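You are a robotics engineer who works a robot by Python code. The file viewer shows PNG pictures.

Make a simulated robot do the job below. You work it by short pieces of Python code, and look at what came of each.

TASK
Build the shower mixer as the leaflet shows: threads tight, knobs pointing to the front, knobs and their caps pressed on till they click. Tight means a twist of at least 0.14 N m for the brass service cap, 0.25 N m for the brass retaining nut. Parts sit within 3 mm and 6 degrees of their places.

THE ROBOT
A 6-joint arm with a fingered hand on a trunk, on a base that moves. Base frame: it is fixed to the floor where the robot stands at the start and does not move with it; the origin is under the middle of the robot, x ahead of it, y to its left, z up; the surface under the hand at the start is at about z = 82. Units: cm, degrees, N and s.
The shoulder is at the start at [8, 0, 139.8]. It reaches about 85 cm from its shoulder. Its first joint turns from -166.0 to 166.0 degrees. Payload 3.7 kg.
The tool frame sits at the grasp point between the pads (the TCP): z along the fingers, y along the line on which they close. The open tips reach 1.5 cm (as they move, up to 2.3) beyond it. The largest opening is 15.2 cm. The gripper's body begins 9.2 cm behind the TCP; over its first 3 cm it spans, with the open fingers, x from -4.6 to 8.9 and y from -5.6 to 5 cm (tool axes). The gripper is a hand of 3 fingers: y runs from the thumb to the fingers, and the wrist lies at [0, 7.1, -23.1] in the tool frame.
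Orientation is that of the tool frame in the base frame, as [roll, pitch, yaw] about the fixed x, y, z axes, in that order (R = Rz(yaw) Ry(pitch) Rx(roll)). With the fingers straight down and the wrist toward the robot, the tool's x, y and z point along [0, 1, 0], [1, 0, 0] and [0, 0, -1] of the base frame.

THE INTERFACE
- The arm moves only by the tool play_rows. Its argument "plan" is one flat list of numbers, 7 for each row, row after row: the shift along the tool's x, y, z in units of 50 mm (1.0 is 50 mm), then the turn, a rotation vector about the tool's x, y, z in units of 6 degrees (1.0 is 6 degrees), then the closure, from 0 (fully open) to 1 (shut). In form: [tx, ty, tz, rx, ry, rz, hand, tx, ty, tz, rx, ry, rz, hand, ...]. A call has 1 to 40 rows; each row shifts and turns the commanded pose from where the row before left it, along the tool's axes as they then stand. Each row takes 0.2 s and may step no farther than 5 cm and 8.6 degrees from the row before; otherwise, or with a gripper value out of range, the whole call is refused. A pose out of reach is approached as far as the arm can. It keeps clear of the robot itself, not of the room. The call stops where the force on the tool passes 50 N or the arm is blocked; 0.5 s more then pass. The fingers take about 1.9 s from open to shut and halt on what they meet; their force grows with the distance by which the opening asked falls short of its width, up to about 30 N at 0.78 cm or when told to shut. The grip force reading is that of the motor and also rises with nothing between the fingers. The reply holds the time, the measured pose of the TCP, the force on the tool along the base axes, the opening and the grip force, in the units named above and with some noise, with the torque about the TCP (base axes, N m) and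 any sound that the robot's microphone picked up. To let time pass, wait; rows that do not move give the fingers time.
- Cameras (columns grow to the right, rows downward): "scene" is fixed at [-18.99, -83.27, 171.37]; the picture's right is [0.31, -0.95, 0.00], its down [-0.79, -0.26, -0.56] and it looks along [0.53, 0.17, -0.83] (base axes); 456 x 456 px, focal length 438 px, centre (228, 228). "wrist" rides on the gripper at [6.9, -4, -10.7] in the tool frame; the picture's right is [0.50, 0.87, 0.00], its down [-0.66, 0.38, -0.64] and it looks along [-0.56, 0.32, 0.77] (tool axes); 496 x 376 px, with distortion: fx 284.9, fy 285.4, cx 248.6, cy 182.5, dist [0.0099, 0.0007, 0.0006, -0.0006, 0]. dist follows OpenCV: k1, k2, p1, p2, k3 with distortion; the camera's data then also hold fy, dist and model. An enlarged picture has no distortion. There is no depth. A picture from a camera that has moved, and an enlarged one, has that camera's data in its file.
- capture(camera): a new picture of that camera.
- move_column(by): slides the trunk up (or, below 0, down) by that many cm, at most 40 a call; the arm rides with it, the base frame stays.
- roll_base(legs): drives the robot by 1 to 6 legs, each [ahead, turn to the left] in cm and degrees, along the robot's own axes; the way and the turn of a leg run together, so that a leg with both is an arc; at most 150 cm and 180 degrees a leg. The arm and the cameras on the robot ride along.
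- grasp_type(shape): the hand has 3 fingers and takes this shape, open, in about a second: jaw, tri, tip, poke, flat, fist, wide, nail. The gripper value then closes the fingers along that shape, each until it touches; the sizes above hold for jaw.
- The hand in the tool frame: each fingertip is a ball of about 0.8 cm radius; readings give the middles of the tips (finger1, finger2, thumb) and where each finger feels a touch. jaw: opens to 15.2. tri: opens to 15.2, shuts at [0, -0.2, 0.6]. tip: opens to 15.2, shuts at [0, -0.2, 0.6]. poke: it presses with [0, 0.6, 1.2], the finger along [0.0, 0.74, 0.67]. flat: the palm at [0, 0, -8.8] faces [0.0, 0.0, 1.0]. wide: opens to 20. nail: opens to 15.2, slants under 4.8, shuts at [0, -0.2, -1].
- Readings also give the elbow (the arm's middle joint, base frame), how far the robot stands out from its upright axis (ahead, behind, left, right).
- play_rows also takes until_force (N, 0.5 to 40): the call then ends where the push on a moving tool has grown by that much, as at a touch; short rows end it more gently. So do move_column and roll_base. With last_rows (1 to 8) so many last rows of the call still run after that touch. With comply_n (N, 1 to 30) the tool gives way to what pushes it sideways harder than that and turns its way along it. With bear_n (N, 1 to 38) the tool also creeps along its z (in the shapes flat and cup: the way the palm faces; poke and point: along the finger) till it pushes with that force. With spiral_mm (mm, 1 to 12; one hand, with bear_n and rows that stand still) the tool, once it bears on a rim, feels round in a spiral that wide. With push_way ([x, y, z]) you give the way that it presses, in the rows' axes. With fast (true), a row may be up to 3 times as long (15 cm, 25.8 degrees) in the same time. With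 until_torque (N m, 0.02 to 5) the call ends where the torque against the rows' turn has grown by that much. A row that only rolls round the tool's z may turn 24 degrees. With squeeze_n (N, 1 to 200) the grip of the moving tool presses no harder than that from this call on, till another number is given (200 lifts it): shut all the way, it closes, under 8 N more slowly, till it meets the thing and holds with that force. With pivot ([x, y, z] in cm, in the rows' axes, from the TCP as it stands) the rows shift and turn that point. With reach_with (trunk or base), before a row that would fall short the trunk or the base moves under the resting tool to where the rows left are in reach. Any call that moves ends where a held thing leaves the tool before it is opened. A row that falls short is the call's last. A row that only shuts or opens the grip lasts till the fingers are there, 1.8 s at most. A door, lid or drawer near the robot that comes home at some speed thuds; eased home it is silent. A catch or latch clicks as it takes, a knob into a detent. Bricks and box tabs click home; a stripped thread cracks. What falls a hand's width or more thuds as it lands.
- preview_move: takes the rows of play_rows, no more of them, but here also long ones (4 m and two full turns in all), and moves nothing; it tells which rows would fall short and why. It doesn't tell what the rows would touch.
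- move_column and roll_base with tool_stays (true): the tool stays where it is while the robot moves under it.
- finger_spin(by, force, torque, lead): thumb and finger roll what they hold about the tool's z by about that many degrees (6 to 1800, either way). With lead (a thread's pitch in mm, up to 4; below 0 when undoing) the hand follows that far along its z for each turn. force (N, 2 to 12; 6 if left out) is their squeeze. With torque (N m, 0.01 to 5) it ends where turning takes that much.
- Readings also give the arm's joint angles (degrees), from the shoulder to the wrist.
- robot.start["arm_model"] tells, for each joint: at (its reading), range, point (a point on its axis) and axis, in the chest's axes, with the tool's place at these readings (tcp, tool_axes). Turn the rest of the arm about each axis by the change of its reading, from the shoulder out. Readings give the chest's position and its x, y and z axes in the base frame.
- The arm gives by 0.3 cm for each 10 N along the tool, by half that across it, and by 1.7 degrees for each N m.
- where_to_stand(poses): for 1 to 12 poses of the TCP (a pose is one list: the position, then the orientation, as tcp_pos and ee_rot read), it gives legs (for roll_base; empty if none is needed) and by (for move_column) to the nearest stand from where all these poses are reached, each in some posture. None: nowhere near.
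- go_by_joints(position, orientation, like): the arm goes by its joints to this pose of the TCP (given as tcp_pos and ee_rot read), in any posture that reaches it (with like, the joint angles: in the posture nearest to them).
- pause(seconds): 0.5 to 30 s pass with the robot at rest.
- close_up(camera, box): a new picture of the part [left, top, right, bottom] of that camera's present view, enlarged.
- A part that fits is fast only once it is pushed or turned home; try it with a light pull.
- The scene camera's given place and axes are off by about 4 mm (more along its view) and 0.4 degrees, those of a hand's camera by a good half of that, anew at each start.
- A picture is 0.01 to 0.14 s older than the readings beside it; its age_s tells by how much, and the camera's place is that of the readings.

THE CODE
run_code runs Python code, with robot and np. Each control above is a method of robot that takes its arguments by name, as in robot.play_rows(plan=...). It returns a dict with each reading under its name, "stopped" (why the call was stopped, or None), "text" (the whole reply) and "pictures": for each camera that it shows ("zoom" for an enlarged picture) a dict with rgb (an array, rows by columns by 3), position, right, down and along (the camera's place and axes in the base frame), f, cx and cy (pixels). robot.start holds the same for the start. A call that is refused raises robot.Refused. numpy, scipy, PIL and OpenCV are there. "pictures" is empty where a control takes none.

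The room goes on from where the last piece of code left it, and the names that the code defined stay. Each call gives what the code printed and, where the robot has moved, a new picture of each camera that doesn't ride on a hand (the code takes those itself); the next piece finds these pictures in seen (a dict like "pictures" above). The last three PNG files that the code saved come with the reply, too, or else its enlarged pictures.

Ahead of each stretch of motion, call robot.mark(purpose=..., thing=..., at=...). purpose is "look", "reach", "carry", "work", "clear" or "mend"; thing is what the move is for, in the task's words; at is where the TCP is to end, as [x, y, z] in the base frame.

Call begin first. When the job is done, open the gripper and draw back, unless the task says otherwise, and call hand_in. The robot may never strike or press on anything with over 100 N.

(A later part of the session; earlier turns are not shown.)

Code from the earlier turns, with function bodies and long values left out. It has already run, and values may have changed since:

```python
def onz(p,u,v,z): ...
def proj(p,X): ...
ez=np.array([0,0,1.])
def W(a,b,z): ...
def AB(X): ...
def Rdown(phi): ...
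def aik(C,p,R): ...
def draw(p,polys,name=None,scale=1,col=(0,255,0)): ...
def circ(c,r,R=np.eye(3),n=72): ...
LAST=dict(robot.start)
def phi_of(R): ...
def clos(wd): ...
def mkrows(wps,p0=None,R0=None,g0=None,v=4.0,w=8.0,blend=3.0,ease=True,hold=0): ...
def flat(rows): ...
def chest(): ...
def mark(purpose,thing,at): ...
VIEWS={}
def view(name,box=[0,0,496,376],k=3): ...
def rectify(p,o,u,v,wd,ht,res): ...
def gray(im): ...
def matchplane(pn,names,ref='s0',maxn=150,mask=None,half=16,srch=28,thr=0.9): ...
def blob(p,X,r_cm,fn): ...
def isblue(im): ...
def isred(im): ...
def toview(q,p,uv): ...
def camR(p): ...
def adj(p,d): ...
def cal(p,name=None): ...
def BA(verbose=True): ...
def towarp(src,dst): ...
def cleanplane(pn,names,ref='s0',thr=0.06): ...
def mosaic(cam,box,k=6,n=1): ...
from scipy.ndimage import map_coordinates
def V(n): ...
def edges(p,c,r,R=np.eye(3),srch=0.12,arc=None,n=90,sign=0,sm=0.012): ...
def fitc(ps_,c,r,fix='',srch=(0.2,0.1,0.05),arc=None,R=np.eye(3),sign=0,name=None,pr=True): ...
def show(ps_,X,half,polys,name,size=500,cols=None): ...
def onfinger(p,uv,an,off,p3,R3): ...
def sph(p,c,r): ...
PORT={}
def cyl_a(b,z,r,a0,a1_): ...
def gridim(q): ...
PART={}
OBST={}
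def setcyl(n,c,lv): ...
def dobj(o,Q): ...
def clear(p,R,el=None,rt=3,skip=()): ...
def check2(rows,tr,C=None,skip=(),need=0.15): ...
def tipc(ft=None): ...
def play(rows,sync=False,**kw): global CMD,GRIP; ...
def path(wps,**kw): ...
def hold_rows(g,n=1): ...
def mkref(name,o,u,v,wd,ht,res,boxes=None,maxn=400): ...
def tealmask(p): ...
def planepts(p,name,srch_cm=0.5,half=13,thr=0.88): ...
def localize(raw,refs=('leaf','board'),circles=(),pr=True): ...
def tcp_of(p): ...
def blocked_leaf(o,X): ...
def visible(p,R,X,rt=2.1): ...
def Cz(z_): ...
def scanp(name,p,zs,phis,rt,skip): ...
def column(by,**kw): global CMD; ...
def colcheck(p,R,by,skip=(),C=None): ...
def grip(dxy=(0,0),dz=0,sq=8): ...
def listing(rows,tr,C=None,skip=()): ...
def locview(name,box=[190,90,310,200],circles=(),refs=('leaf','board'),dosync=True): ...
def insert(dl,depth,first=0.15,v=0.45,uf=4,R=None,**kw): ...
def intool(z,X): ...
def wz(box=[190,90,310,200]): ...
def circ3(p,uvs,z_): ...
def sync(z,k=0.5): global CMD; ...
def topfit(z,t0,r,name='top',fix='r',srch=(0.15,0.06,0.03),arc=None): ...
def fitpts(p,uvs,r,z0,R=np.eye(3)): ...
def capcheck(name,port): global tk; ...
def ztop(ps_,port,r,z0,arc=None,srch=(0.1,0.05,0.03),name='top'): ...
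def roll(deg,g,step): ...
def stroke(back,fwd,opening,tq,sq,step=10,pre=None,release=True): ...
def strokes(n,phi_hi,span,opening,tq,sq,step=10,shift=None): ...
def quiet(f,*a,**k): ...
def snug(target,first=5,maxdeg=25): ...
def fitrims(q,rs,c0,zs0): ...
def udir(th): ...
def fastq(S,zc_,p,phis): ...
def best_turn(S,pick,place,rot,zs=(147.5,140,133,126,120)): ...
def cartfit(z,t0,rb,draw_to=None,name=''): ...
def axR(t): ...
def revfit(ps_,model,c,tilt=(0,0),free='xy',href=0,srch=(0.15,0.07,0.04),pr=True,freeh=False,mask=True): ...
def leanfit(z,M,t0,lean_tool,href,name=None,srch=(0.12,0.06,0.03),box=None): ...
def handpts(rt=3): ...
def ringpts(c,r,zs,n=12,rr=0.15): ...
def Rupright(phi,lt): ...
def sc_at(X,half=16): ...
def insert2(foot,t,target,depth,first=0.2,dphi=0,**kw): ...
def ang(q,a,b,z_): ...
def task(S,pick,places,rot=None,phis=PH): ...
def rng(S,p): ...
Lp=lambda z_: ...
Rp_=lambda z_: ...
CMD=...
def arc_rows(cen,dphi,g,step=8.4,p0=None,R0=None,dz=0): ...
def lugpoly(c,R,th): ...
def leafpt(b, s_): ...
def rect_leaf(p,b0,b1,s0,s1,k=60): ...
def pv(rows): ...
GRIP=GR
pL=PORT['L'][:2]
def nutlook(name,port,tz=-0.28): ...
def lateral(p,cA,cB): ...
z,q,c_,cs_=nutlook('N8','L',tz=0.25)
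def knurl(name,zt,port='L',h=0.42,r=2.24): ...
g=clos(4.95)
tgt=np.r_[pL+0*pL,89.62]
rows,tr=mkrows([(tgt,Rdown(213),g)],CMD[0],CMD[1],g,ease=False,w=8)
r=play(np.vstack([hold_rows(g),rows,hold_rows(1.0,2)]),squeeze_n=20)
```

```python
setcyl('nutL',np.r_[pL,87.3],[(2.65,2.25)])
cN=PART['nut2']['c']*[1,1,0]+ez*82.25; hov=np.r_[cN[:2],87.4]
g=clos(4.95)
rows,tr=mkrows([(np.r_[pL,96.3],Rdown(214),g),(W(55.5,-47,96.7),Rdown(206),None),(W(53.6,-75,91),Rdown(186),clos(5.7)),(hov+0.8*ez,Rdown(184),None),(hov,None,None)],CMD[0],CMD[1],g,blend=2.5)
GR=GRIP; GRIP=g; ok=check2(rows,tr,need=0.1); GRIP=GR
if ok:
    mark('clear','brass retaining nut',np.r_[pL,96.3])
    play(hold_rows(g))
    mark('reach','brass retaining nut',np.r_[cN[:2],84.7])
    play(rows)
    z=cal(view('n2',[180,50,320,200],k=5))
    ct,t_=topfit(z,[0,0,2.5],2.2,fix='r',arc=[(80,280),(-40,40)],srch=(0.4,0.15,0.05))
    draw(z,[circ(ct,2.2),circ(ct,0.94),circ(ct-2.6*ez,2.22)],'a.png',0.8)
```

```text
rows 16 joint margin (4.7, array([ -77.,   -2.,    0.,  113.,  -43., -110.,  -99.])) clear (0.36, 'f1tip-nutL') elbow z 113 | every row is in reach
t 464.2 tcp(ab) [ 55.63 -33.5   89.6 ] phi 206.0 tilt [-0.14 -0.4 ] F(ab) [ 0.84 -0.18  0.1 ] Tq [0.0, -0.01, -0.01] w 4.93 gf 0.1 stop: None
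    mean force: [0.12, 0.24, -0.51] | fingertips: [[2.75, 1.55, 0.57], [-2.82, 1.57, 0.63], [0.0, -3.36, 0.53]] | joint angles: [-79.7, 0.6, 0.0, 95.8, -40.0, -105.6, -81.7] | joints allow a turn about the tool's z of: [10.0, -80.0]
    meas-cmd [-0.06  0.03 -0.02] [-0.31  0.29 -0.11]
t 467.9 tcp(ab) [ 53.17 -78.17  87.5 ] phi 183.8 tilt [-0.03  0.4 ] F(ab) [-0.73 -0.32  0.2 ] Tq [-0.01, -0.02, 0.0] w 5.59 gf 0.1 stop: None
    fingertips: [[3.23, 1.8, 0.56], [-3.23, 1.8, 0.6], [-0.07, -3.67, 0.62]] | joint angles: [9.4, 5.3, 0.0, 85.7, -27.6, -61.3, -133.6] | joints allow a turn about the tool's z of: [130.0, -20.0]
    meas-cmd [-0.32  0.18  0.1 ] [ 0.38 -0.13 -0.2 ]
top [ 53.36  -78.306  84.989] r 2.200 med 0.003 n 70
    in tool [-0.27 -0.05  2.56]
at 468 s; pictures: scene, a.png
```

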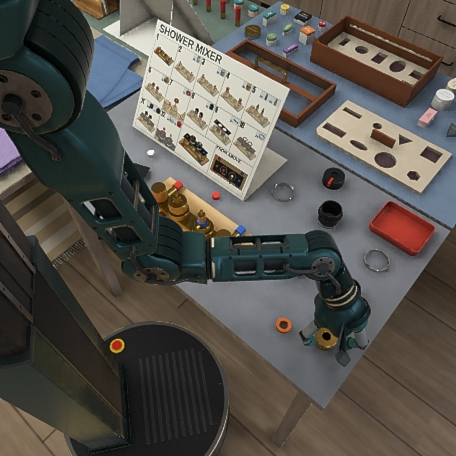

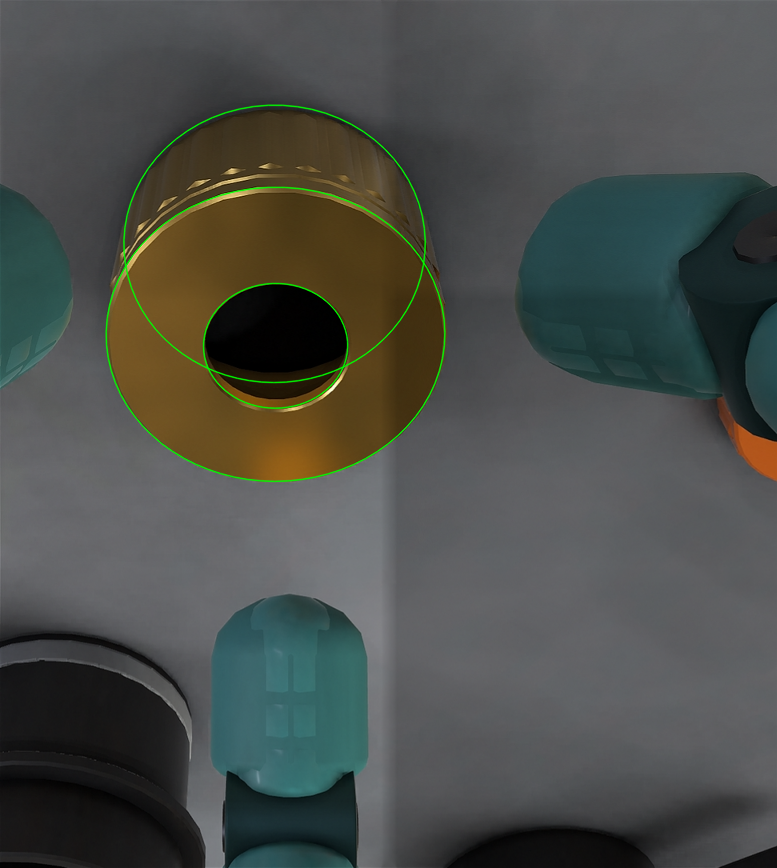

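```python
dl=CMD[1]@np.r_[0.5*(t_[:2]+[0.03,0]),0]
rows,tr=path([(CMD[0]+dl-0.7*ez,None,None),(CMD[0]+dl-(t_[2]+0.4)*ez,None,None)],v=1.2,blend=0.3)
if check2(rows,tr,skip=('nut2',)):
    r=play(rows,until_force=4)
    z=wz([180,50,320,220]); c_,t_=topfit(z,[0,0,-0.4],2.2,fix='r',arc=[(80,280),(-40,40)],srch=(0.3,0.1,0.04))
    draw(z,[circ(c_,2.2),circ(c_,0.94)],'a.png')
    if np.linalg.norm(t_[:2])<0.4 and not r['stopped']:
        r=grip(dxy=t_[:2]+[0.03,0],dz=0,sq=12); r=play(hold_rows(1.0,1))
        z=cal(view('n2g',[180,50,320,220],k=4)); c_,tN=topfit(z,[0,0,-0.4],2.2,fix='r',arc=[(100,260),(-40,40)])
        draw(z,[circ(c_,2.2),circ(c_,0.94)],'b.png',0.8)
```

```text
rows 4 joint margin (39.7, array([   9.,    6.,    0.,   83.,  -28.,  -60., -132.])) clear (0.79, 'f1tip-table') elbow z 114 | every row is in reach
t 469.5 tcp(ab) [ 53.36 -78.19  84.54] phi 183.9 tilt [-0.01  0.2 ] F(ab) [-0.45  0.79  0.9 ] Tq [0.01, -0.01, -0.02] w 5.59 gf 0.2 stop: None
    fingertips: [[3.23, 1.8, 0.56], [-3.23, 1.8, 0.6], [-0.07, -3.67, 0.62]] | joint angles: [9.1, 6.3, 0.0, 77.8, -29.8, -55.4, -129.4] | joints allow a turn about the tool's z of: [320.0, -20.0]
    meas-cmd [-0.25  0.18  0.1 ] [ 0.19 -0.07 -0.1 ]
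top [ 53.523 -78.269  84.879] r 2.200 med 0.003 n 67
    in tool [-0.23 -0.01 -0.26]
t 470.8 tcp(ab) [ 53.6  -78.17  84.47] phi 183.9 tilt [-0.01  0.2 ] F(ab) [ 0.15 -0.59 -0.3 ] Tq [-0.02, -0.01, 0.02] w 4.06 gf 12.1 stop: None
    fingertips: [[2.48, 1.34, 0.63], [-2.42, 1.42, 0.62], [0.02, -2.93, 0.6]] | touch: [[1.94, 0.99, 0.62], [-1.74, 1.21, 0.62], [-0.13, -2.34, 0.58]] | joint angles: [8.8, 6.6, 0.0, 77.4, -30.0, -55.4, -129.1] | joints allow a turn about the tool's z of: [320.0, -20.0]
    meas-cmd [-0.22  0.19  0.03] [ 0.19 -0.07 -0.1 ]
    tips (array([ 0.01, -0.08,  0.62]), np.float64(2.8516084127993917))
t 471.1 tcp(ab) [ 53.57 -78.17  84.46] phi 183.9 tilt [-0.01  0.2 ] F(ab) [ 0.41 -0.69 -0.8 ] Tq [-0.02, -0.01, -0.01] w 4.14 gf 12.0 stop: None
    mean force: [-0.02, 0.57, 0.38] | fingertips: [[2.41, 1.44, 0.59], [-2.42, 1.42, 0.62], [0.06, -2.78, 0.52]] | touch: [[1.99, 1.04, 0.56], [-1.74, 1.31, 0.66], [-0.14, -2.34, 0.66]] | joint angles: [8.8, 6.6, 0.0, 77.4, -30.0, -55.4, -129.1] | joints allow a turn about the tool's z of: [320.0, -20.0]
    meas-cmd [-0.24  0.19  0.02] [ 0.19 -0.07 -0.1 ]
top [ 53.496 -78.138  84.9  ] r 2.200 med 0.003 n 57
    in tool [-0.05  0.04 -0.34]
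at 471 s; pictures: scene, a.png, b.png
```

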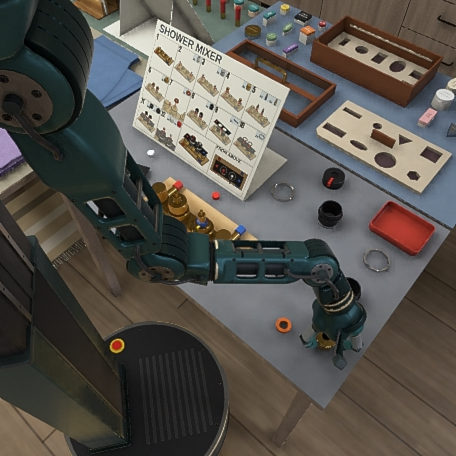

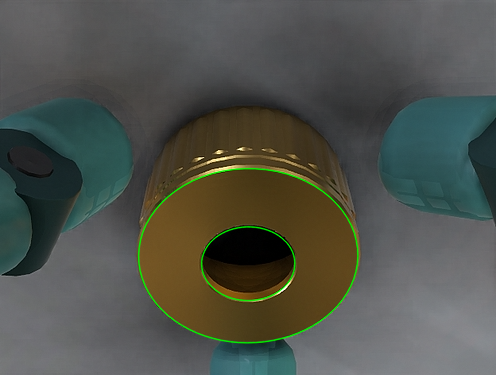

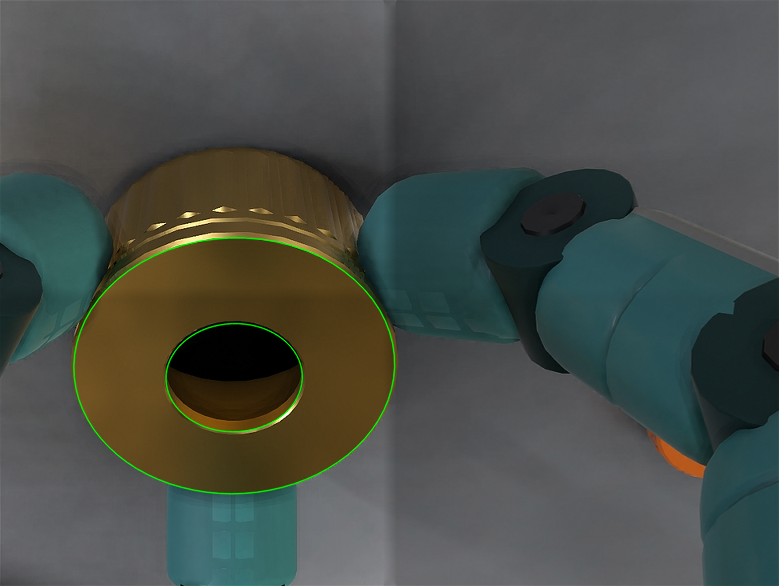

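```python
OBST.pop('nut2',None); HELD=2.8; HP=ringpts([0,0],2.25,[2.3,1.1,-0.1],rr=0.17)
pR=PORT['R'][:2]
wps=[(CMD[0]+1.5*ez,None,None),(W(54.5,-64,93),Rdown(214),None),(W(55.6,-48,96.8),Rdown(250),None),(np.r_[pR,96.8],Rdown(264),None),(np.r_[pR,93.8],Rdown(268),None)]
rows,tr=path(wps,blend=2.0)
ok=check2(rows,tr,skip=('table',))
if ok:
    mark('carry','brass retaining nut',np.r_[pR,90.1])
    r=play(rows)
    z,q,c_,cs_=nutlook('M1','R',tz=-0.34)
    cb,_=fitc([z],np.r_[pR,88.45],1.87,fix='zr',arc=[(-70,70)],name='boss',srch=(0.2,0.08,0.03))
```

```text
rows 13 joint margin (13.0, array([ -55.,  -17.,    0.,  122.,  -14.,  -67., -159.])) clear (1.01, 'held-blue') elbow z 113 | every row is in reach
t 474.1 tcp(ab) [ 55.54 -41.51  93.68] phi 267.7 tilt [-0.01 -0.2 ] F(ab) [ 0.71 -0.89 -1.  ] Tq [0.04, -0.03, -0.04] w 4.14 gf 12.4 stop: None
    fingertips: [[2.41, 1.44, 0.59], [-2.42, 1.42, 0.62], [0.06, -2.78, 0.52]] | touch: [[1.93, 1.06, 0.63], [-1.77, 1.21, 0.61], [-0.08, -2.32, 0.65]] | joint angles: [-56.4, -17.6, 0.0, 121.8, -14.9, -67.0, -157.4] | joints allow a turn about the tool's z of: [80.0, -10.0]
    meas-cmd [-0.14  0.03 -0.12] [-0.18  0.09 -0.3 ]
loc d [-0.006 -0.032  0.052 -0.009  0.118 -0.188] sd [0.086 0.093 0.041 0.18  0.181 0.143] [(12, 0.002)]
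top [ 55.481 -41.471  93.971] r 2.200 med 0.003 n 56
    in tool [-0.06  0.04 -0.33]
stem [ 55.635 -41.481  93.07 ] r 0.400 med 0.002 n 55
nut-port [-0.2   0.06  5.52] nut-stem [-0.15  0.01  0.9 ]
boss [ 55.693 -41.505  88.45 ] r 1.870 med 0.006 n 33
at 474 s; pictures: scene, a.png, b.png
```

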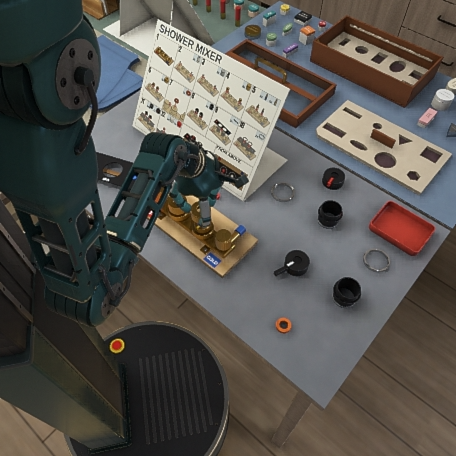

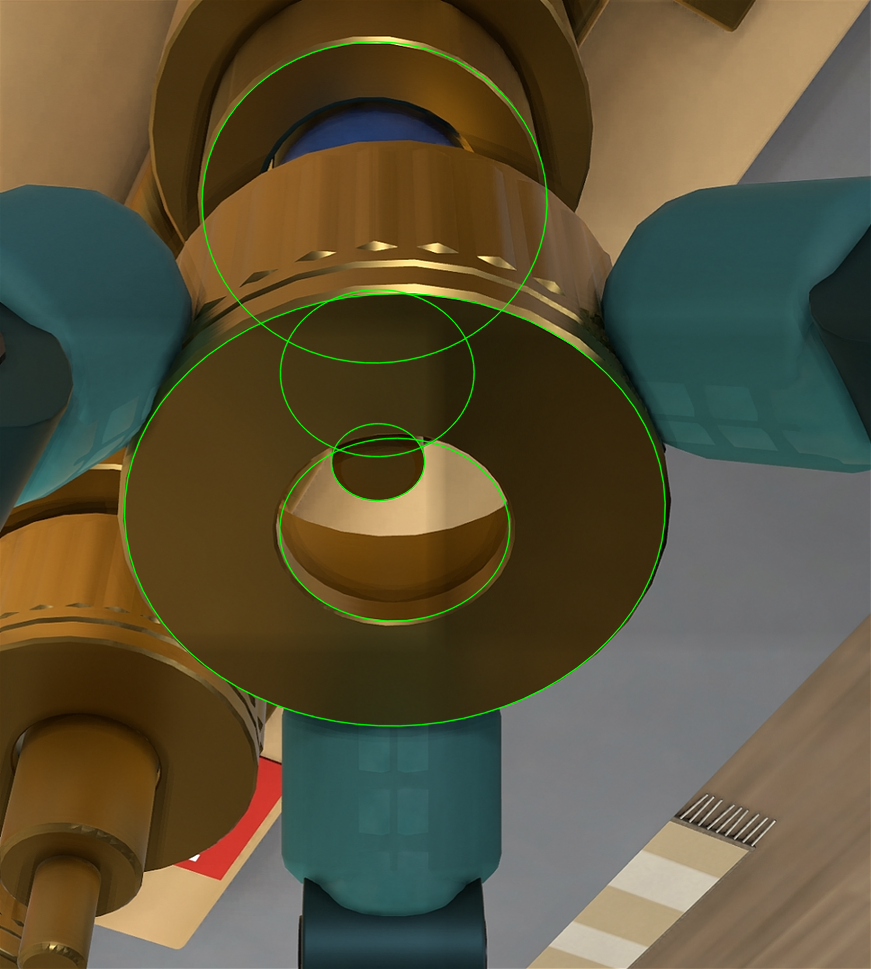

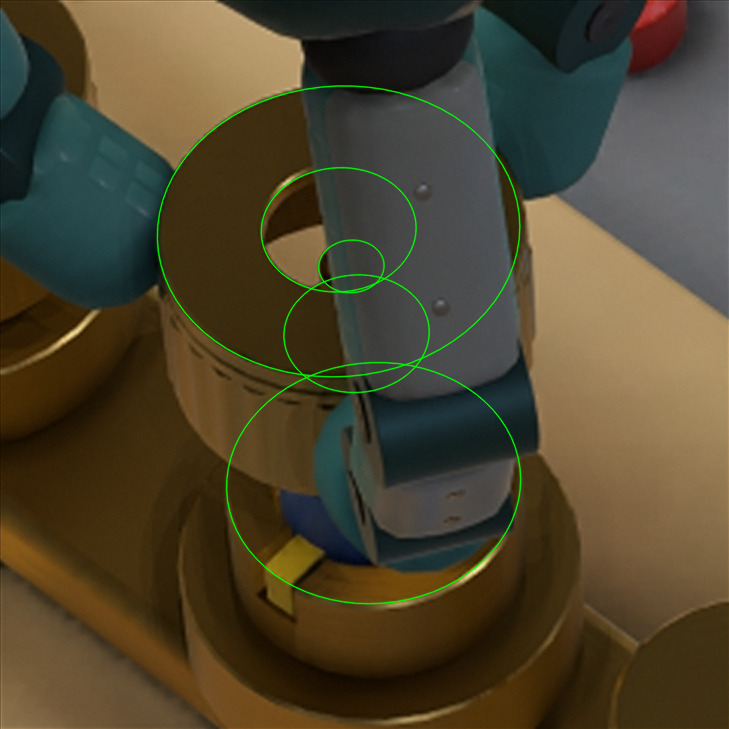

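```python
r=insert(W(0.17,-0.02,0),1.65,first=0.3,v=0.55,uf=3)
z,q,c_,cs_=nutlook('M2','R',tz=-0.33)
cq2,_=fitc([q],c_,2.2,fix='zr',arc=[(190,300)],name='nut scene',srch=(0.15,0.05,0.03))
```

```text
shift [ 0.17 -0.02  0.  ] rows 1 3
t 475.3 tcp(ab) [ 55.86 -41.49  92.2 ] phi 267.6 tilt [-0.  -0.1] F(ab) [ 0.63  0.82 -0.5 ] Tq [0.0, 0.01, 0.0] w 4.14 gf 11.9 stop: None
    fingertips: [[2.41, 1.44, 0.59], [-2.42, 1.42, 0.62], [0.06, -2.78, 0.52]] | touch: [[1.96, 1.0, 0.56], [-1.9, 1.23, 0.51], [-0.13, -2.4, 0.59]] | joint angles: [-56.0, -17.3, 0.0, 118.2, -15.1, -63.7, -156.7] | joints allow a turn about the tool's z of: [80.0, -10.0]
    meas-cmd [0.01 0.07 0.05] [-0.09  0.04 -0.4 ]
loc d [ 0.022 -0.024 -0.056  0.044  0.039 -0.002] sd [0.087 0.092 0.118 0.219 0.221 0.234] [(4, 0.005)]
top [ 55.87  -41.47   92.465] r 2.200 med 0.003 n 54
    in tool [-0.06  0.04 -0.33]
stem [ 55.68  -41.452  93.07 ] r 0.400 med 0.001 n 51
nut-port [0.19 0.06 4.02] nut-stem [ 0.19 -0.02 -0.6 ]
nut scene [ 55.78  -41.475  92.465] r 2.200 med 0.002 n 25
at 475 s; pictures: scene, a.png, b.png
```

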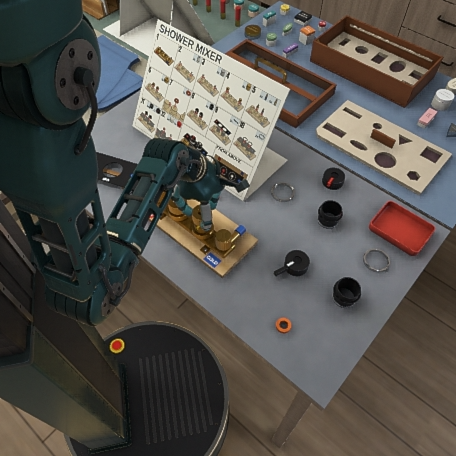

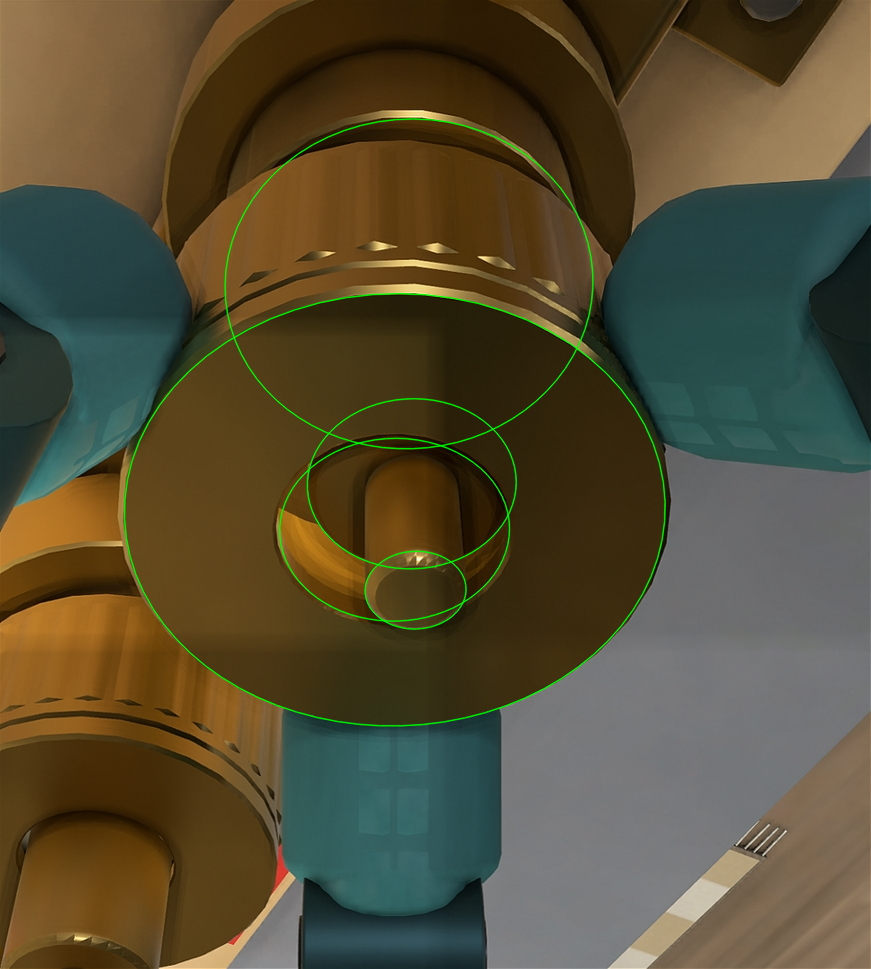

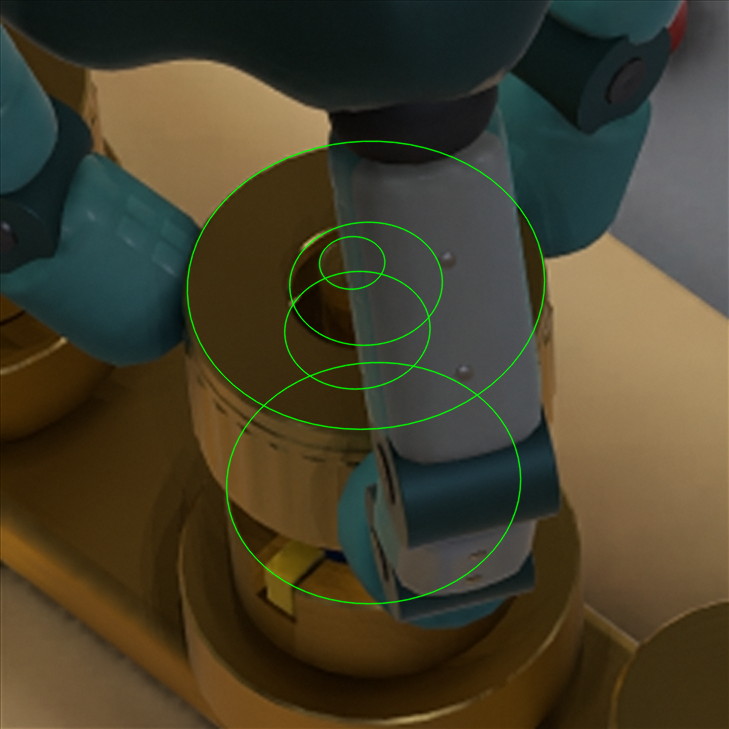

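```python
r=insert(W(-0.17,-0.01,0),2.25,first=0.1,v=0.35,uf=4)
z,q,c_,cs_=nutlook('M3','R',tz=-0.33)
```

```text
shift [-0.17 -0.01  0.  ] rows 1 7
t 477.2 tcp(ab) [ 55.76 -41.56  89.91] phi 267.6 tilt [ 0.1 -0.1] F(ab) [-0.72 -0.86  2.9 ] Tq [0.0, 0.0, -0.03] w 4.12 gf 12.0 stop: None
    fingertips: [[2.41, 1.44, 0.59], [-2.33, 1.37, 0.6], [0.06, -2.78, 0.52]] | touch: [[1.97, 1.02, 0.59], [-1.84, 1.2, 0.56], [-0.18, -2.33, 0.58]] | joint angles: [-56.2, -17.6, 0.0, 113.8, -15.9, -59.1, -155.0] | joints allow a turn about the tool's z of: [90.0, -10.0]
    meas-cmd [0.08 0.   0.01] [-0.13 -0.05 -0.4 ]
loc d [-0.034  0.036  0.042 -0.042 -0.041  0.   ] sd [0.095 0.096 0.124 0.226 0.227 0.238] [(2, 0.001)]
top [ 55.603 -41.539  90.337] r 2.200 med 0.004 n 50
    in tool [-0.05  0.03 -0.38]
stem [ 55.566 -41.55   93.07 ] r 0.400 med 0.003 n 55
nut-port [-0.08 -0.    1.89] nut-stem [ 0.04  0.01 -2.73]
at 477 s; pictures: scene, a.png, b.png
```

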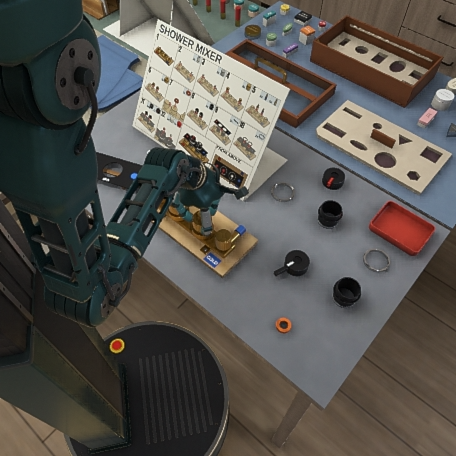

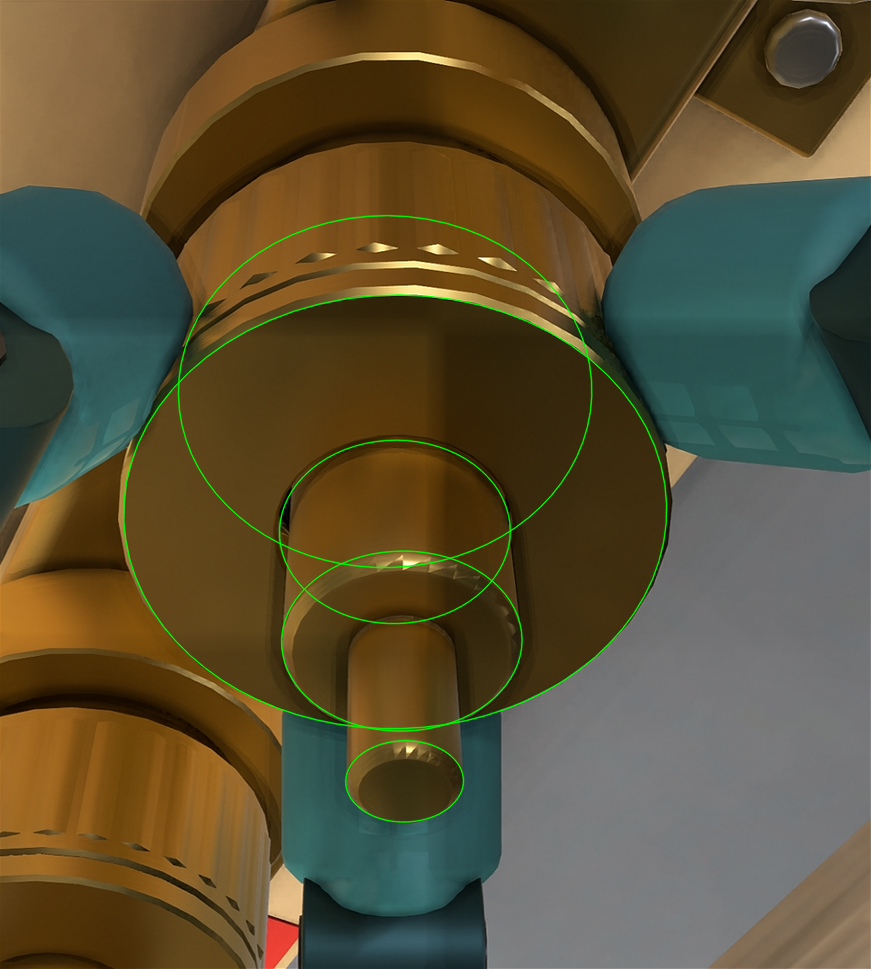

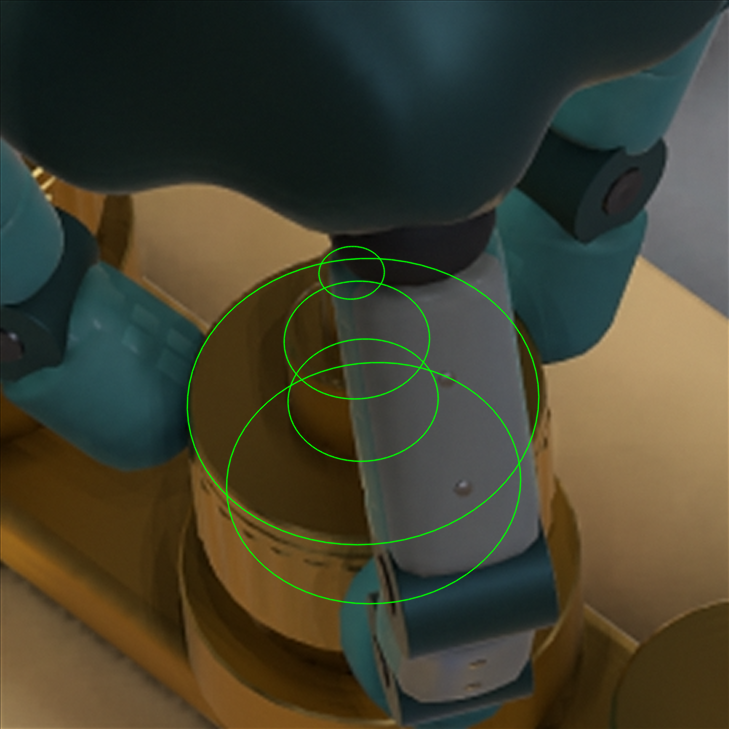

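```python
HELD=None; HP=None
for phi,zz in ((192,89.95),(273,89.95),(198,89.7),(275,89.7)): print(phi,clear(np.r_[pR,zz],Rdown(phi),None,3.3,('L','R')),aik(chest(),np.r_[pR,zz],Rdown(phi))[1])
mark('work','brass retaining nut',np.r_[pR,89.7])
r=play(roll(75,1.0,10.8),until_torque=0.15,squeeze_n=12)
if not r['stopped']: r=strokes(6,273,81,4.95,0.2,12,step=11.6)
z,q,c_,cs_=nutlook('M4','R',tz=-0.1)
```

```text
192 (0.2, 'thtip-coldvalve') 9.167245084250112
273 (0.63, 'f1tip-coldvalve') 7.67418258965651
198 (0.3, 'thtip-coldvalve') 13.178706788355655
275 (0.42, 'f1tip-coldvalve') 4.585491137345713
t 479.0 tcp(ab) [ 55.76 -41.57  89.94] phi 192.7 tilt [ 0.31 -0.44] F(ab) [ 1.68 -2.87  4.  ] Tq [-0.02, 0.0, 0.07] w 4.16 gf 12.3 stop: None
    fingertips: [[2.39, 1.47, 0.52], [-2.33, 1.37, 0.6], [0.06, -2.78, 0.52]] | touch: [[2.06, 0.94, 0.46], [-1.84, 1.19, 0.62], [-0.02, -2.35, 0.52]] | joint angles: [-66.0, -4.6, 0.0, 102.1, -40.5, -106.0, -82.5] | joints allow a turn about the tool's z of: [10.0, -80.0]
    meas-cmd [ 0.08 -0.01  0.04] [-0.53 -0.1  -0.3 ]
t 484.5 tcp(ab) [ 55.8  -41.35  89.91] phi 191.6 tilt [-0.04 -0.31] F(ab) [ 1.73 -0.23  0.2 ] Tq [-0.02, 0.01, 0.01] w 3.93 gf 11.9 stop: None
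    fingertips: [[2.39, 1.31, 0.61], [-2.31, 1.31, 0.55], [0.06, -2.78, 0.52]] | touch: [[1.92, 1.13, 0.6], [-1.75, 0.95, 0.57], [-0.05, -2.19, 0.58]] | joint angles: [-65.7, -4.3, 0.0, 101.7, -40.2, -106.3, -82.0] | joints allow a turn about the tool's z of: [10.0, -80.0]
    meas-cmd [0.12 0.21 0.01] [-0.27  0.16 -0.4 ]
t 489.1 tcp(ab) [ 55.62 -41.55  89.83] phi 191.8 tilt [ 0.18 -0.37] F(ab) [ 2.79 -0.64 -0.2 ] Tq [0.01, -0.05, 0.03] w 3.96 gf 11.1 stop: None
    fingertips: [[2.39, 1.31, 0.61], [-2.43, 1.41, 0.59], [0.06, -2.78, 0.52]] | touch: [[1.94, 1.18, 0.59], [-2.01, 1.01, 0.57], [0.1, -2.18, 0.65]] | joint angles: [-65.7, -4.6, 0.0, 101.9, -40.2, -106.2, -82.0] | joints allow a turn about the tool's z of: [10.0, -80.0]
    meas-cmd [-0.06  0.02 -0.07] [-0.41 -0.02 -0.2 ]
t 493.8 tcp(ab) [ 55.66 -41.53  89.8 ] phi 191.5 tilt [-0.16 -0.24] F(ab) [ 2.13 -2.13 -0.6 ] Tq [-0.03, -0.03, 0.06] w 4.07 gf 11.7 stop: None
    fingertips: [[2.36, 1.43, 0.47], [-2.43, 1.41, 0.59], [0.06, -2.78, 0.52]] | touch: [[1.95, 0.97, 0.56], [-1.71, 1.18, 0.57], [-0.12, -2.33, 0.6]] | joint angles: [-65.6, -4.3, 0.0, 101.6, -40.1, -106.4, -82.0] | joints allow a turn about the tool's z of: [10.0, -80.0]
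    meas-cmd [-0.02  0.03 -0.1 ] [-0.16  0.24 -0.5 ]
t 498.2 tcp(ab) [ 55.85 -41.42  89.7 ] phi 191.2 tilt [-0.04 -0.31] F(ab) [4.49 0.21 0.9 ] Tq [-0.02, -0.01, 0.08] w 3.9 gf 11.6 stop: None
    fingertips: [[2.47, 1.34, 0.58], [-2.28, 1.36, 0.6], [0.06, -2.78, 0.52]] | touch: [[1.95, 1.07, 0.63], [-1.79, 0.99, 0.55], [0.01, -2.36, 0.57]] | joint angles: [-65.8, -4.2, 0.0, 101.4, -40.3, -106.7, -81.6] | joints allow a turn about the tool's z of: [10.0, -80.0]
    meas-cmd [ 0.17  0.15 -0.2 ] [-0.27  0.16 -0.8 ]
t 503.1 tcp(ab) [ 55.88 -41.39  89.7 ] phi 191.6 tilt [ 0.   -0.51] F(ab) [ 5.02  2.51 -0.1 ] Tq [-0.02, -0.04, 0.05] w 4.19 gf 12.0 stop: None
    fingertips: [[2.47, 1.34, 0.58], [-2.28, 1.36, 0.6], [-0.03, -2.96, 0.61]] | touch: [[1.93, 1.02, 0.64], [-1.78, 1.0, 0.57], [0.09, -2.32, 0.61]] | joint angles: [-65.7, -4.3, 0.0, 101.7, -40.2, -106.4, -81.8] | joints allow a turn about the tool's z of: [10.0, -80.0]
    meas-cmd [ 0.2   0.17 -0.2 ] [-0.47  0.2  -0.4 ]
t 508.2 tcp(ab) [ 55.69 -41.45  89.86] phi 191.4 tilt [ 0.08 -0.39] F(ab) [ 4.96 -0.13  0.1 ] Tq [0.01, -0.04, 0.06] w 4.06 gf 11.6 stop: None
    fingertips: [[2.38, 1.41, 0.57], [-2.37, 1.47, 0.55], [0.02, -2.81, 0.61]] | touch: [[1.88, 1.07, 0.47], [-1.87, 1.11, 0.53], [0.04, -2.18, 0.53]] | joint angles: [-65.8, -4.4, 0.0, 101.7, -40.4, -106.5, -81.7] | joints allow a turn about the tool's z of: [10.0, -80.0]
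    meas-cmd [ 0.01  0.11 -0.04] [-0.39  0.08 -0.6 ]
loc d [-0.005 -0.039  0.053 -0.223  0.045 -0.027] sd [0.03  0.053 0.038 0.103 0.061 0.065] [(176, 0.003)]
top [ 55.401 -41.787  90.55 ] r 2.200 med 0.007 n 45
    in tool [ 0.28 -0.16 -0.72]
stem [ 55.692 -41.468  93.07 ] r 0.400 med 0.003 n 55
nut-port [-0.28 -0.25  2.1 ] nut-stem [-0.29 -0.32 -2.52]
at 508 s; pictures: scene, a.png, b.png
```

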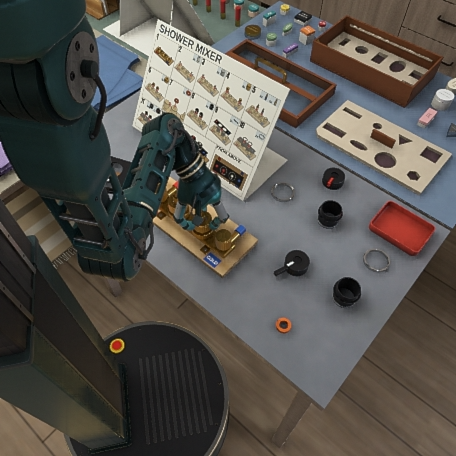

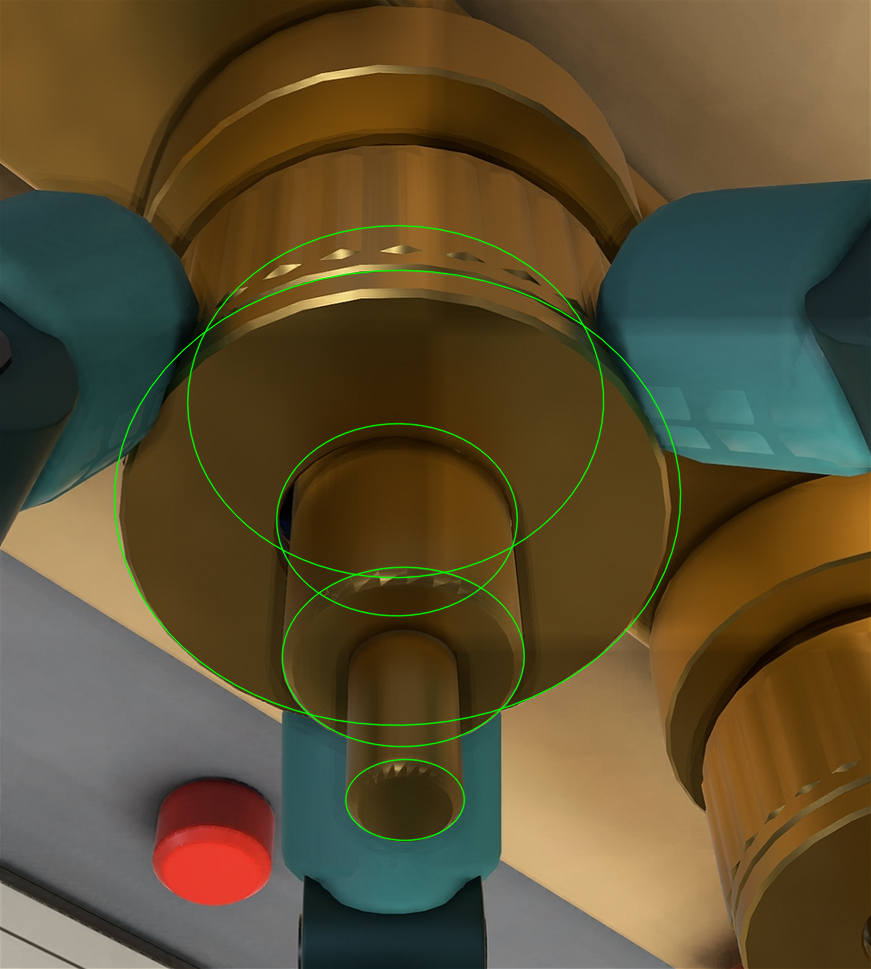

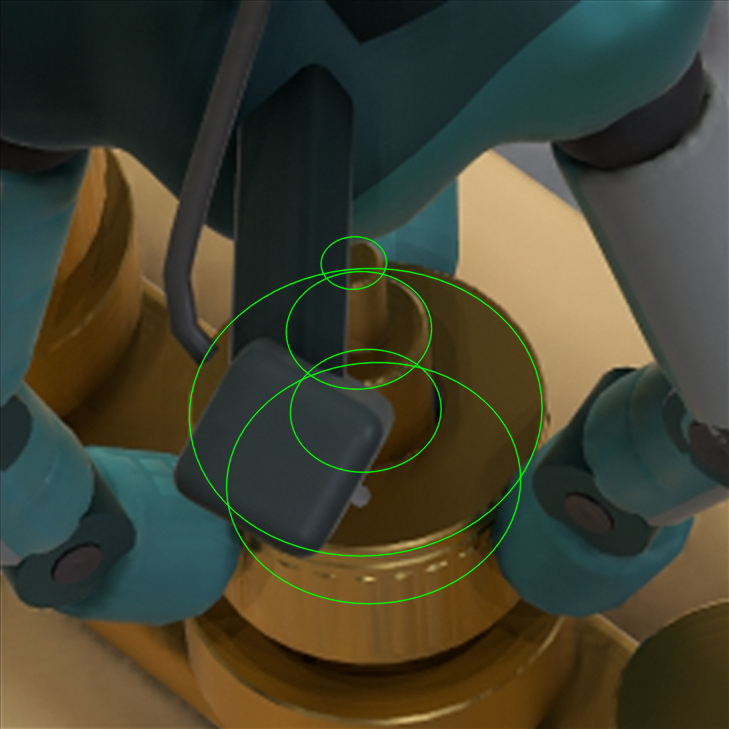

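```python
c_,t_=topfit(z,[-0.1,0.05,-0.35],2.2,fix='r',arc=[(100,260),(-40,40)],srch=(0.07,0.04,0.03)); print(AB(tcp_of(z)[0]))
CMD=(tcp_of(z)[0],CMD[1])
r=strokes(9,274,78,4.95,0.22,12,step=11.2,shift=W(0.05,0,0))
z,q,c_,cs_=nutlook('M5','R',tz=-0.2)
```

```text
top [ 55.712 -41.517  90.182] r 2.200 med 0.004 n 47
    in tool [-0.07  0.05 -0.36]
[ 55.65 -41.58  89.83]
t 512.7 tcp(ab) [ 55.71 -41.39  89.85] phi 195.6 tilt [ 0.4 -0.3] F(ab) [1.24 0.65 0.7 ] Tq [0.02, 0.0, 0.04] w 4.06 gf 11.6 stop: None
    fingertips: [[2.42, 1.4, 0.63], [-2.3, 1.3, 0.58], [0.02, -2.81, 0.61]] | touch: [[1.89, 1.17, 0.56], [-1.9, 1.02, 0.67], [0.13, -2.26, 0.55]] | joint angles: [-66.0, -5.3, 0.0, 102.7, -40.5, -103.8, -84.5] | joints allow a turn about the tool's z of: [20.0, -80.0]
    meas-cmd [0.01 0.2  0.02] [-0.44 -0.24 -0.4 ]
t 517.1 tcp(ab) [ 55.82 -41.51  89.8 ] phi 195.7 tilt [-0.1  -0.03] F(ab) [ 3.38 -0.49  0.3 ] Tq [-0.02, -0.03, 0.05] w 4.14 gf 11.6 stop: None
    fingertips: [[2.45, 1.36, 0.55], [-2.27, 1.21, 0.52], [0.02, -2.81, 0.61]] | touch: [[1.92, 1.11, 0.5], [-1.85, 1.0, 0.49], [0.0, -2.3, 0.55]] | joint angles: [-65.8, -5.1, 0.0, 102.6, -40.4, -103.8, -85.1] | joints allow a turn about the tool's z of: [20.0, -80.0]
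    meas-cmd [ 0.12  0.07 -0.03] [ 0.01  0.1  -0.3 ]
t 521.4 tcp(ab) [ 55.84 -41.4   89.75] phi 195.9 tilt [ 0.08 -0.29] F(ab) [ 0.79 -0.31  0.4 ] Tq [0.01, -0.02, 0.03] w 4.06 gf 11.8 stop: None
    fingertips: [[2.45, 1.36, 0.55], [-2.27, 1.21, 0.52], [0.02, -2.81, 0.61]] | touch: [[1.96, 1.05, 0.49], [-1.81, 1.05, 0.45], [-0.07, -2.3, 0.55]] | joint angles: [-65.9, -5.1, 0.0, 102.3, -40.5, -103.6, -85.1] | joints allow a turn about the tool's z of: [20.0, -80.0]
    meas-cmd [ 0.14  0.18 -0.08] [-0.3   0.04 -0.1 ]
t 526.4 tcp(ab) [ 55.75 -41.47  89.76] phi 196.0 tilt [-0.1  -0.03] F(ab) [ 0.21 -0.24 -2.9 ] Tq [0.01, -0.01, 0.02] w 3.87 gf 12.2 stop: None
    fingertips: [[2.48, 1.37, 0.67], [-2.39, 1.41, 0.62], [0.02, -2.81, 0.61]] | touch: [[1.9, 1.06, 0.54], [-1.95, 0.92, 0.52], [0.11, -2.2, 0.58]] | joint angles: [-65.7, -5.2, 0.0, 102.5, -40.3, -103.6, -85.3] | joints allow a turn about the tool's z of: [20.0, -80.0]
    meas-cmd [ 0.05  0.11 -0.07] [0.01 0.1  0.  ]
t 530.7 tcp(ab) [ 55.8  -41.46  89.79] phi 195.7 tilt [ 0.49 -0.28] F(ab) [ 2.26 -0.43 -0.1 ] Tq [0.0, 0.02, 0.0] w 3.95 gf 12.0 stop: None
    fingertips: [[2.33, 1.41, 0.51], [-2.25, 1.3, 0.52], [-0.05, -2.72, 0.52]] | touch: [[1.86, 1.11, 0.62], [-1.81, 1.07, 0.46], [-0.11, -2.2, 0.57]] | joint angles: [-66.0, -5.4, 0.0, 102.9, -40.6, -103.8, -84.7] | joints allow a turn about the tool's z of: [20.0, -80.0]
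    meas-cmd [ 0.1   0.12 -0.04] [-0.45 -0.34 -0.3 ]
t 535.4 tcp(ab) [ 55.69 -41.44  90.01] phi 196.2 tilt [ 0.08 -0.29] F(ab) [1.89 0.93 0.5 ] Tq [0.07, 0.02, 0.03] w 4.16 gf 12.2 stop: None
    fingertips: [[2.4, 1.4, 0.62], [-2.31, 1.36, 0.63], [0.0, -2.91, 0.58]] | touch: [[1.94, 1.1, 0.71], [-1.88, 0.95, 0.59], [0.09, -2.3, 0.55]] | joint angles: [-65.9, -5.0, 0.0, 102.6, -40.5, -103.9, -85.4] | joints allow a turn about the tool's z of: [20.0, -80.0]
    meas-cmd [-0.01  0.14  0.18] [-0.3   0.04  0.2 ]
t 539.7 tcp(ab) [ 55.65 -41.47  89.97] phi 196.0 tilt [ 0.15 -0.16] F(ab) [ 2.51 -0.76  0.4 ] Tq [0.0, -0.06, 0.04] w 3.96 gf 11.7 stop: None
    fingertips: [[2.4, 1.4, 0.62], [-2.31, 1.36, 0.63], [-0.04, -2.72, 0.65]] | touch: [[1.95, 1.11, 0.59], [-1.85, 1.11, 0.57], [-0.02, -2.15, 0.65]] | joint angles: [-65.9, -5.4, 0.0, 102.9, -40.5, -103.8, -85.0] | joints allow a turn about the tool's z of: [20.0, -80.0]
    meas-cmd [-0.05  0.11  0.14] [-0.21 -0.07 -0.  ]
t 544.8 tcp(ab) [ 55.8  -41.53  89.84] phi 202.9 tilt [0.32 0.02] F(ab) [ 1.83 -0.19 -0.7 ] Tq [0.0, 0.02, -0.04] w 4.09 gf 11.8 stop: stopped in row 13: the torque grew by the amount asked; the commanded pose is now the measured one
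    fingertips: [[2.44, 1.44, 0.62], [-2.39, 1.38, 0.58], [0.02, -2.72, 0.57]] | touch: [[1.88, 1.2, 0.59], [-1.9, 1.0, 0.55], [0.11, -2.19, 0.59]] | joint angles: [-66.0, -6.8, 0.0, 104.1, -40.5, -99.1, -90.1] | joints allow a turn about the tool's z of: [20.0, -70.0] | stopped in row 13: the torque grew by the amount asked; the commanded pose is now the measured one
    meas-cmd [0.09 0.06 0.01] [-0.12 -0.29  6.9 ]
loc d [ 0.113 -0.024 -0.095 -0.267 -0.143 -0.078] sd [0.021 0.016 0.013 0.026 0.037 0.02 ] [(156, 0.003), (18, 0.002)]
top [ 55.728 -41.505  89.884] r 2.200 med 0.004 n 39
    in tool [-0.04  0.1  -0.07]
stem [ 55.656 -41.469  93.07 ] r 0.400 med 0.003 n 55
nut-port [0.05 0.03 1.43] nut-stem [ 0.07 -0.04 -3.19]
at 545 s; pictures: scene, a.png, b.png
```

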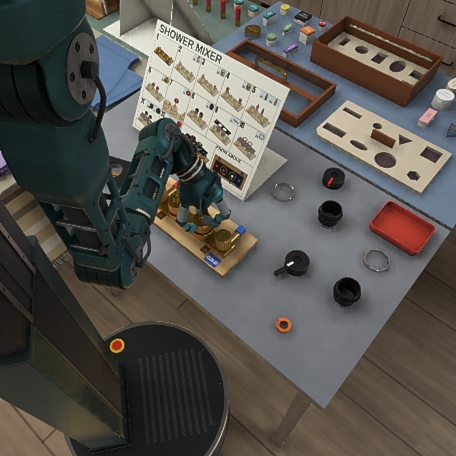

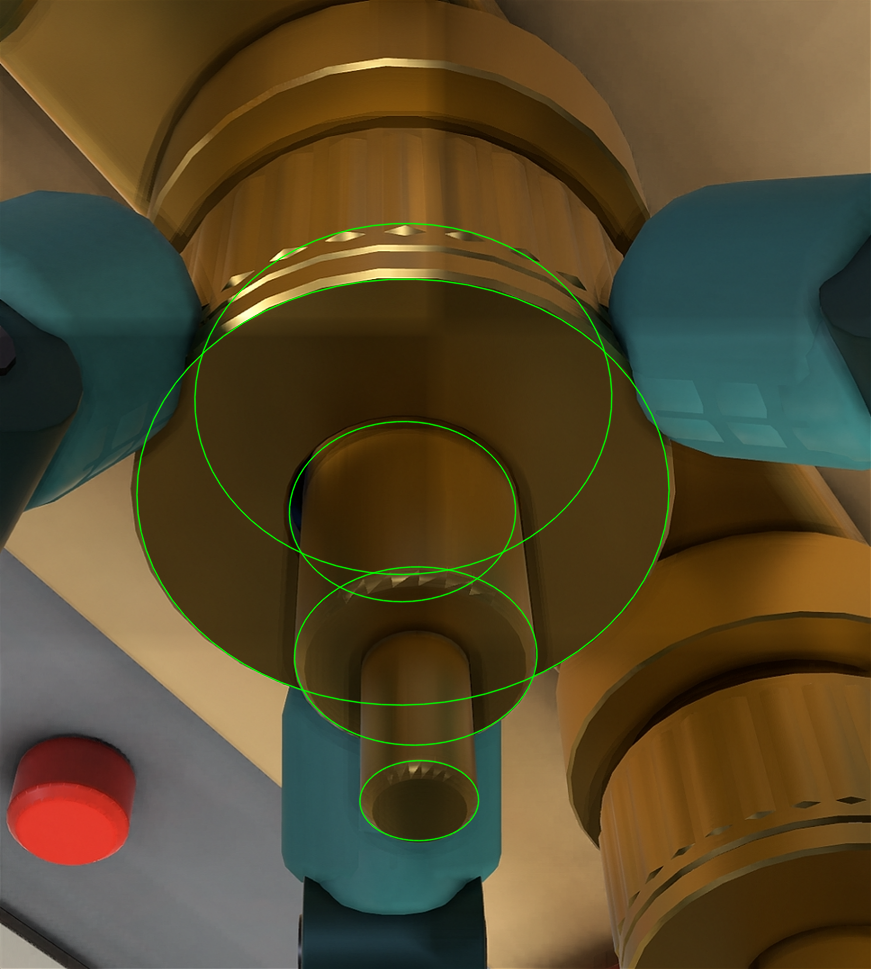

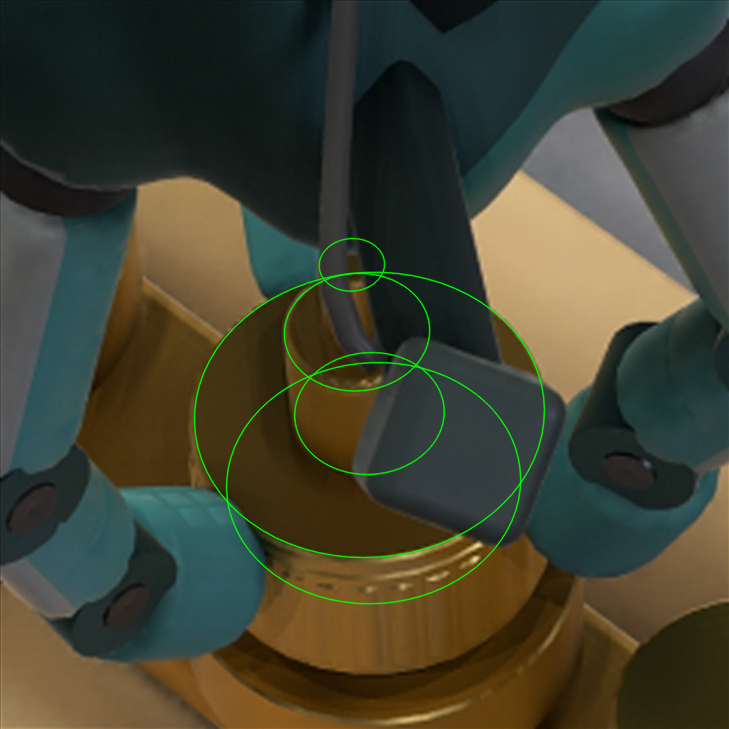

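```python
r=quiet(play,hold_rows(1.0,1),squeeze_n=20)
out=snug(0.34,first=5,maxdeg=12)
print(LAST.get('sound'), LAST['text'][-300:])
```

```text
t 545.2 [ 55.8  -41.53  89.83] phi 202.7 F [ 1.7  -1.66  0.2 ] Tq [-0.02, 0.0, 0.0] gf 19.3 tipc [0.11 0.  ] None []
t 546.2 [ 55.8  -41.53  89.82] phi 198.6 F [ 1.94 -2.21  0.5 ] Tq [-0.03, 0.02, 0.51] gf 20.5 tipc [0.11 0.  ] None []
[(5, 0.51)]
None low a turn about the tool's z of: [20.0, -80.0]
trunk travel left (down, up): [-83.3, 0.7]
robot x, y, heading: [4.93, -48.35, -60.6]
stands out: [31.2, 26.8, 30.4, 30.4]
chest position: [4.84, -48.44, 147.4]
chest axes: [[0.4872, -0.8733, -0.0003], [0.8733, 0.4872, -0.0001], [0.0002, -0.0002, 1.0]]
at 546 s; pictures: scene
```

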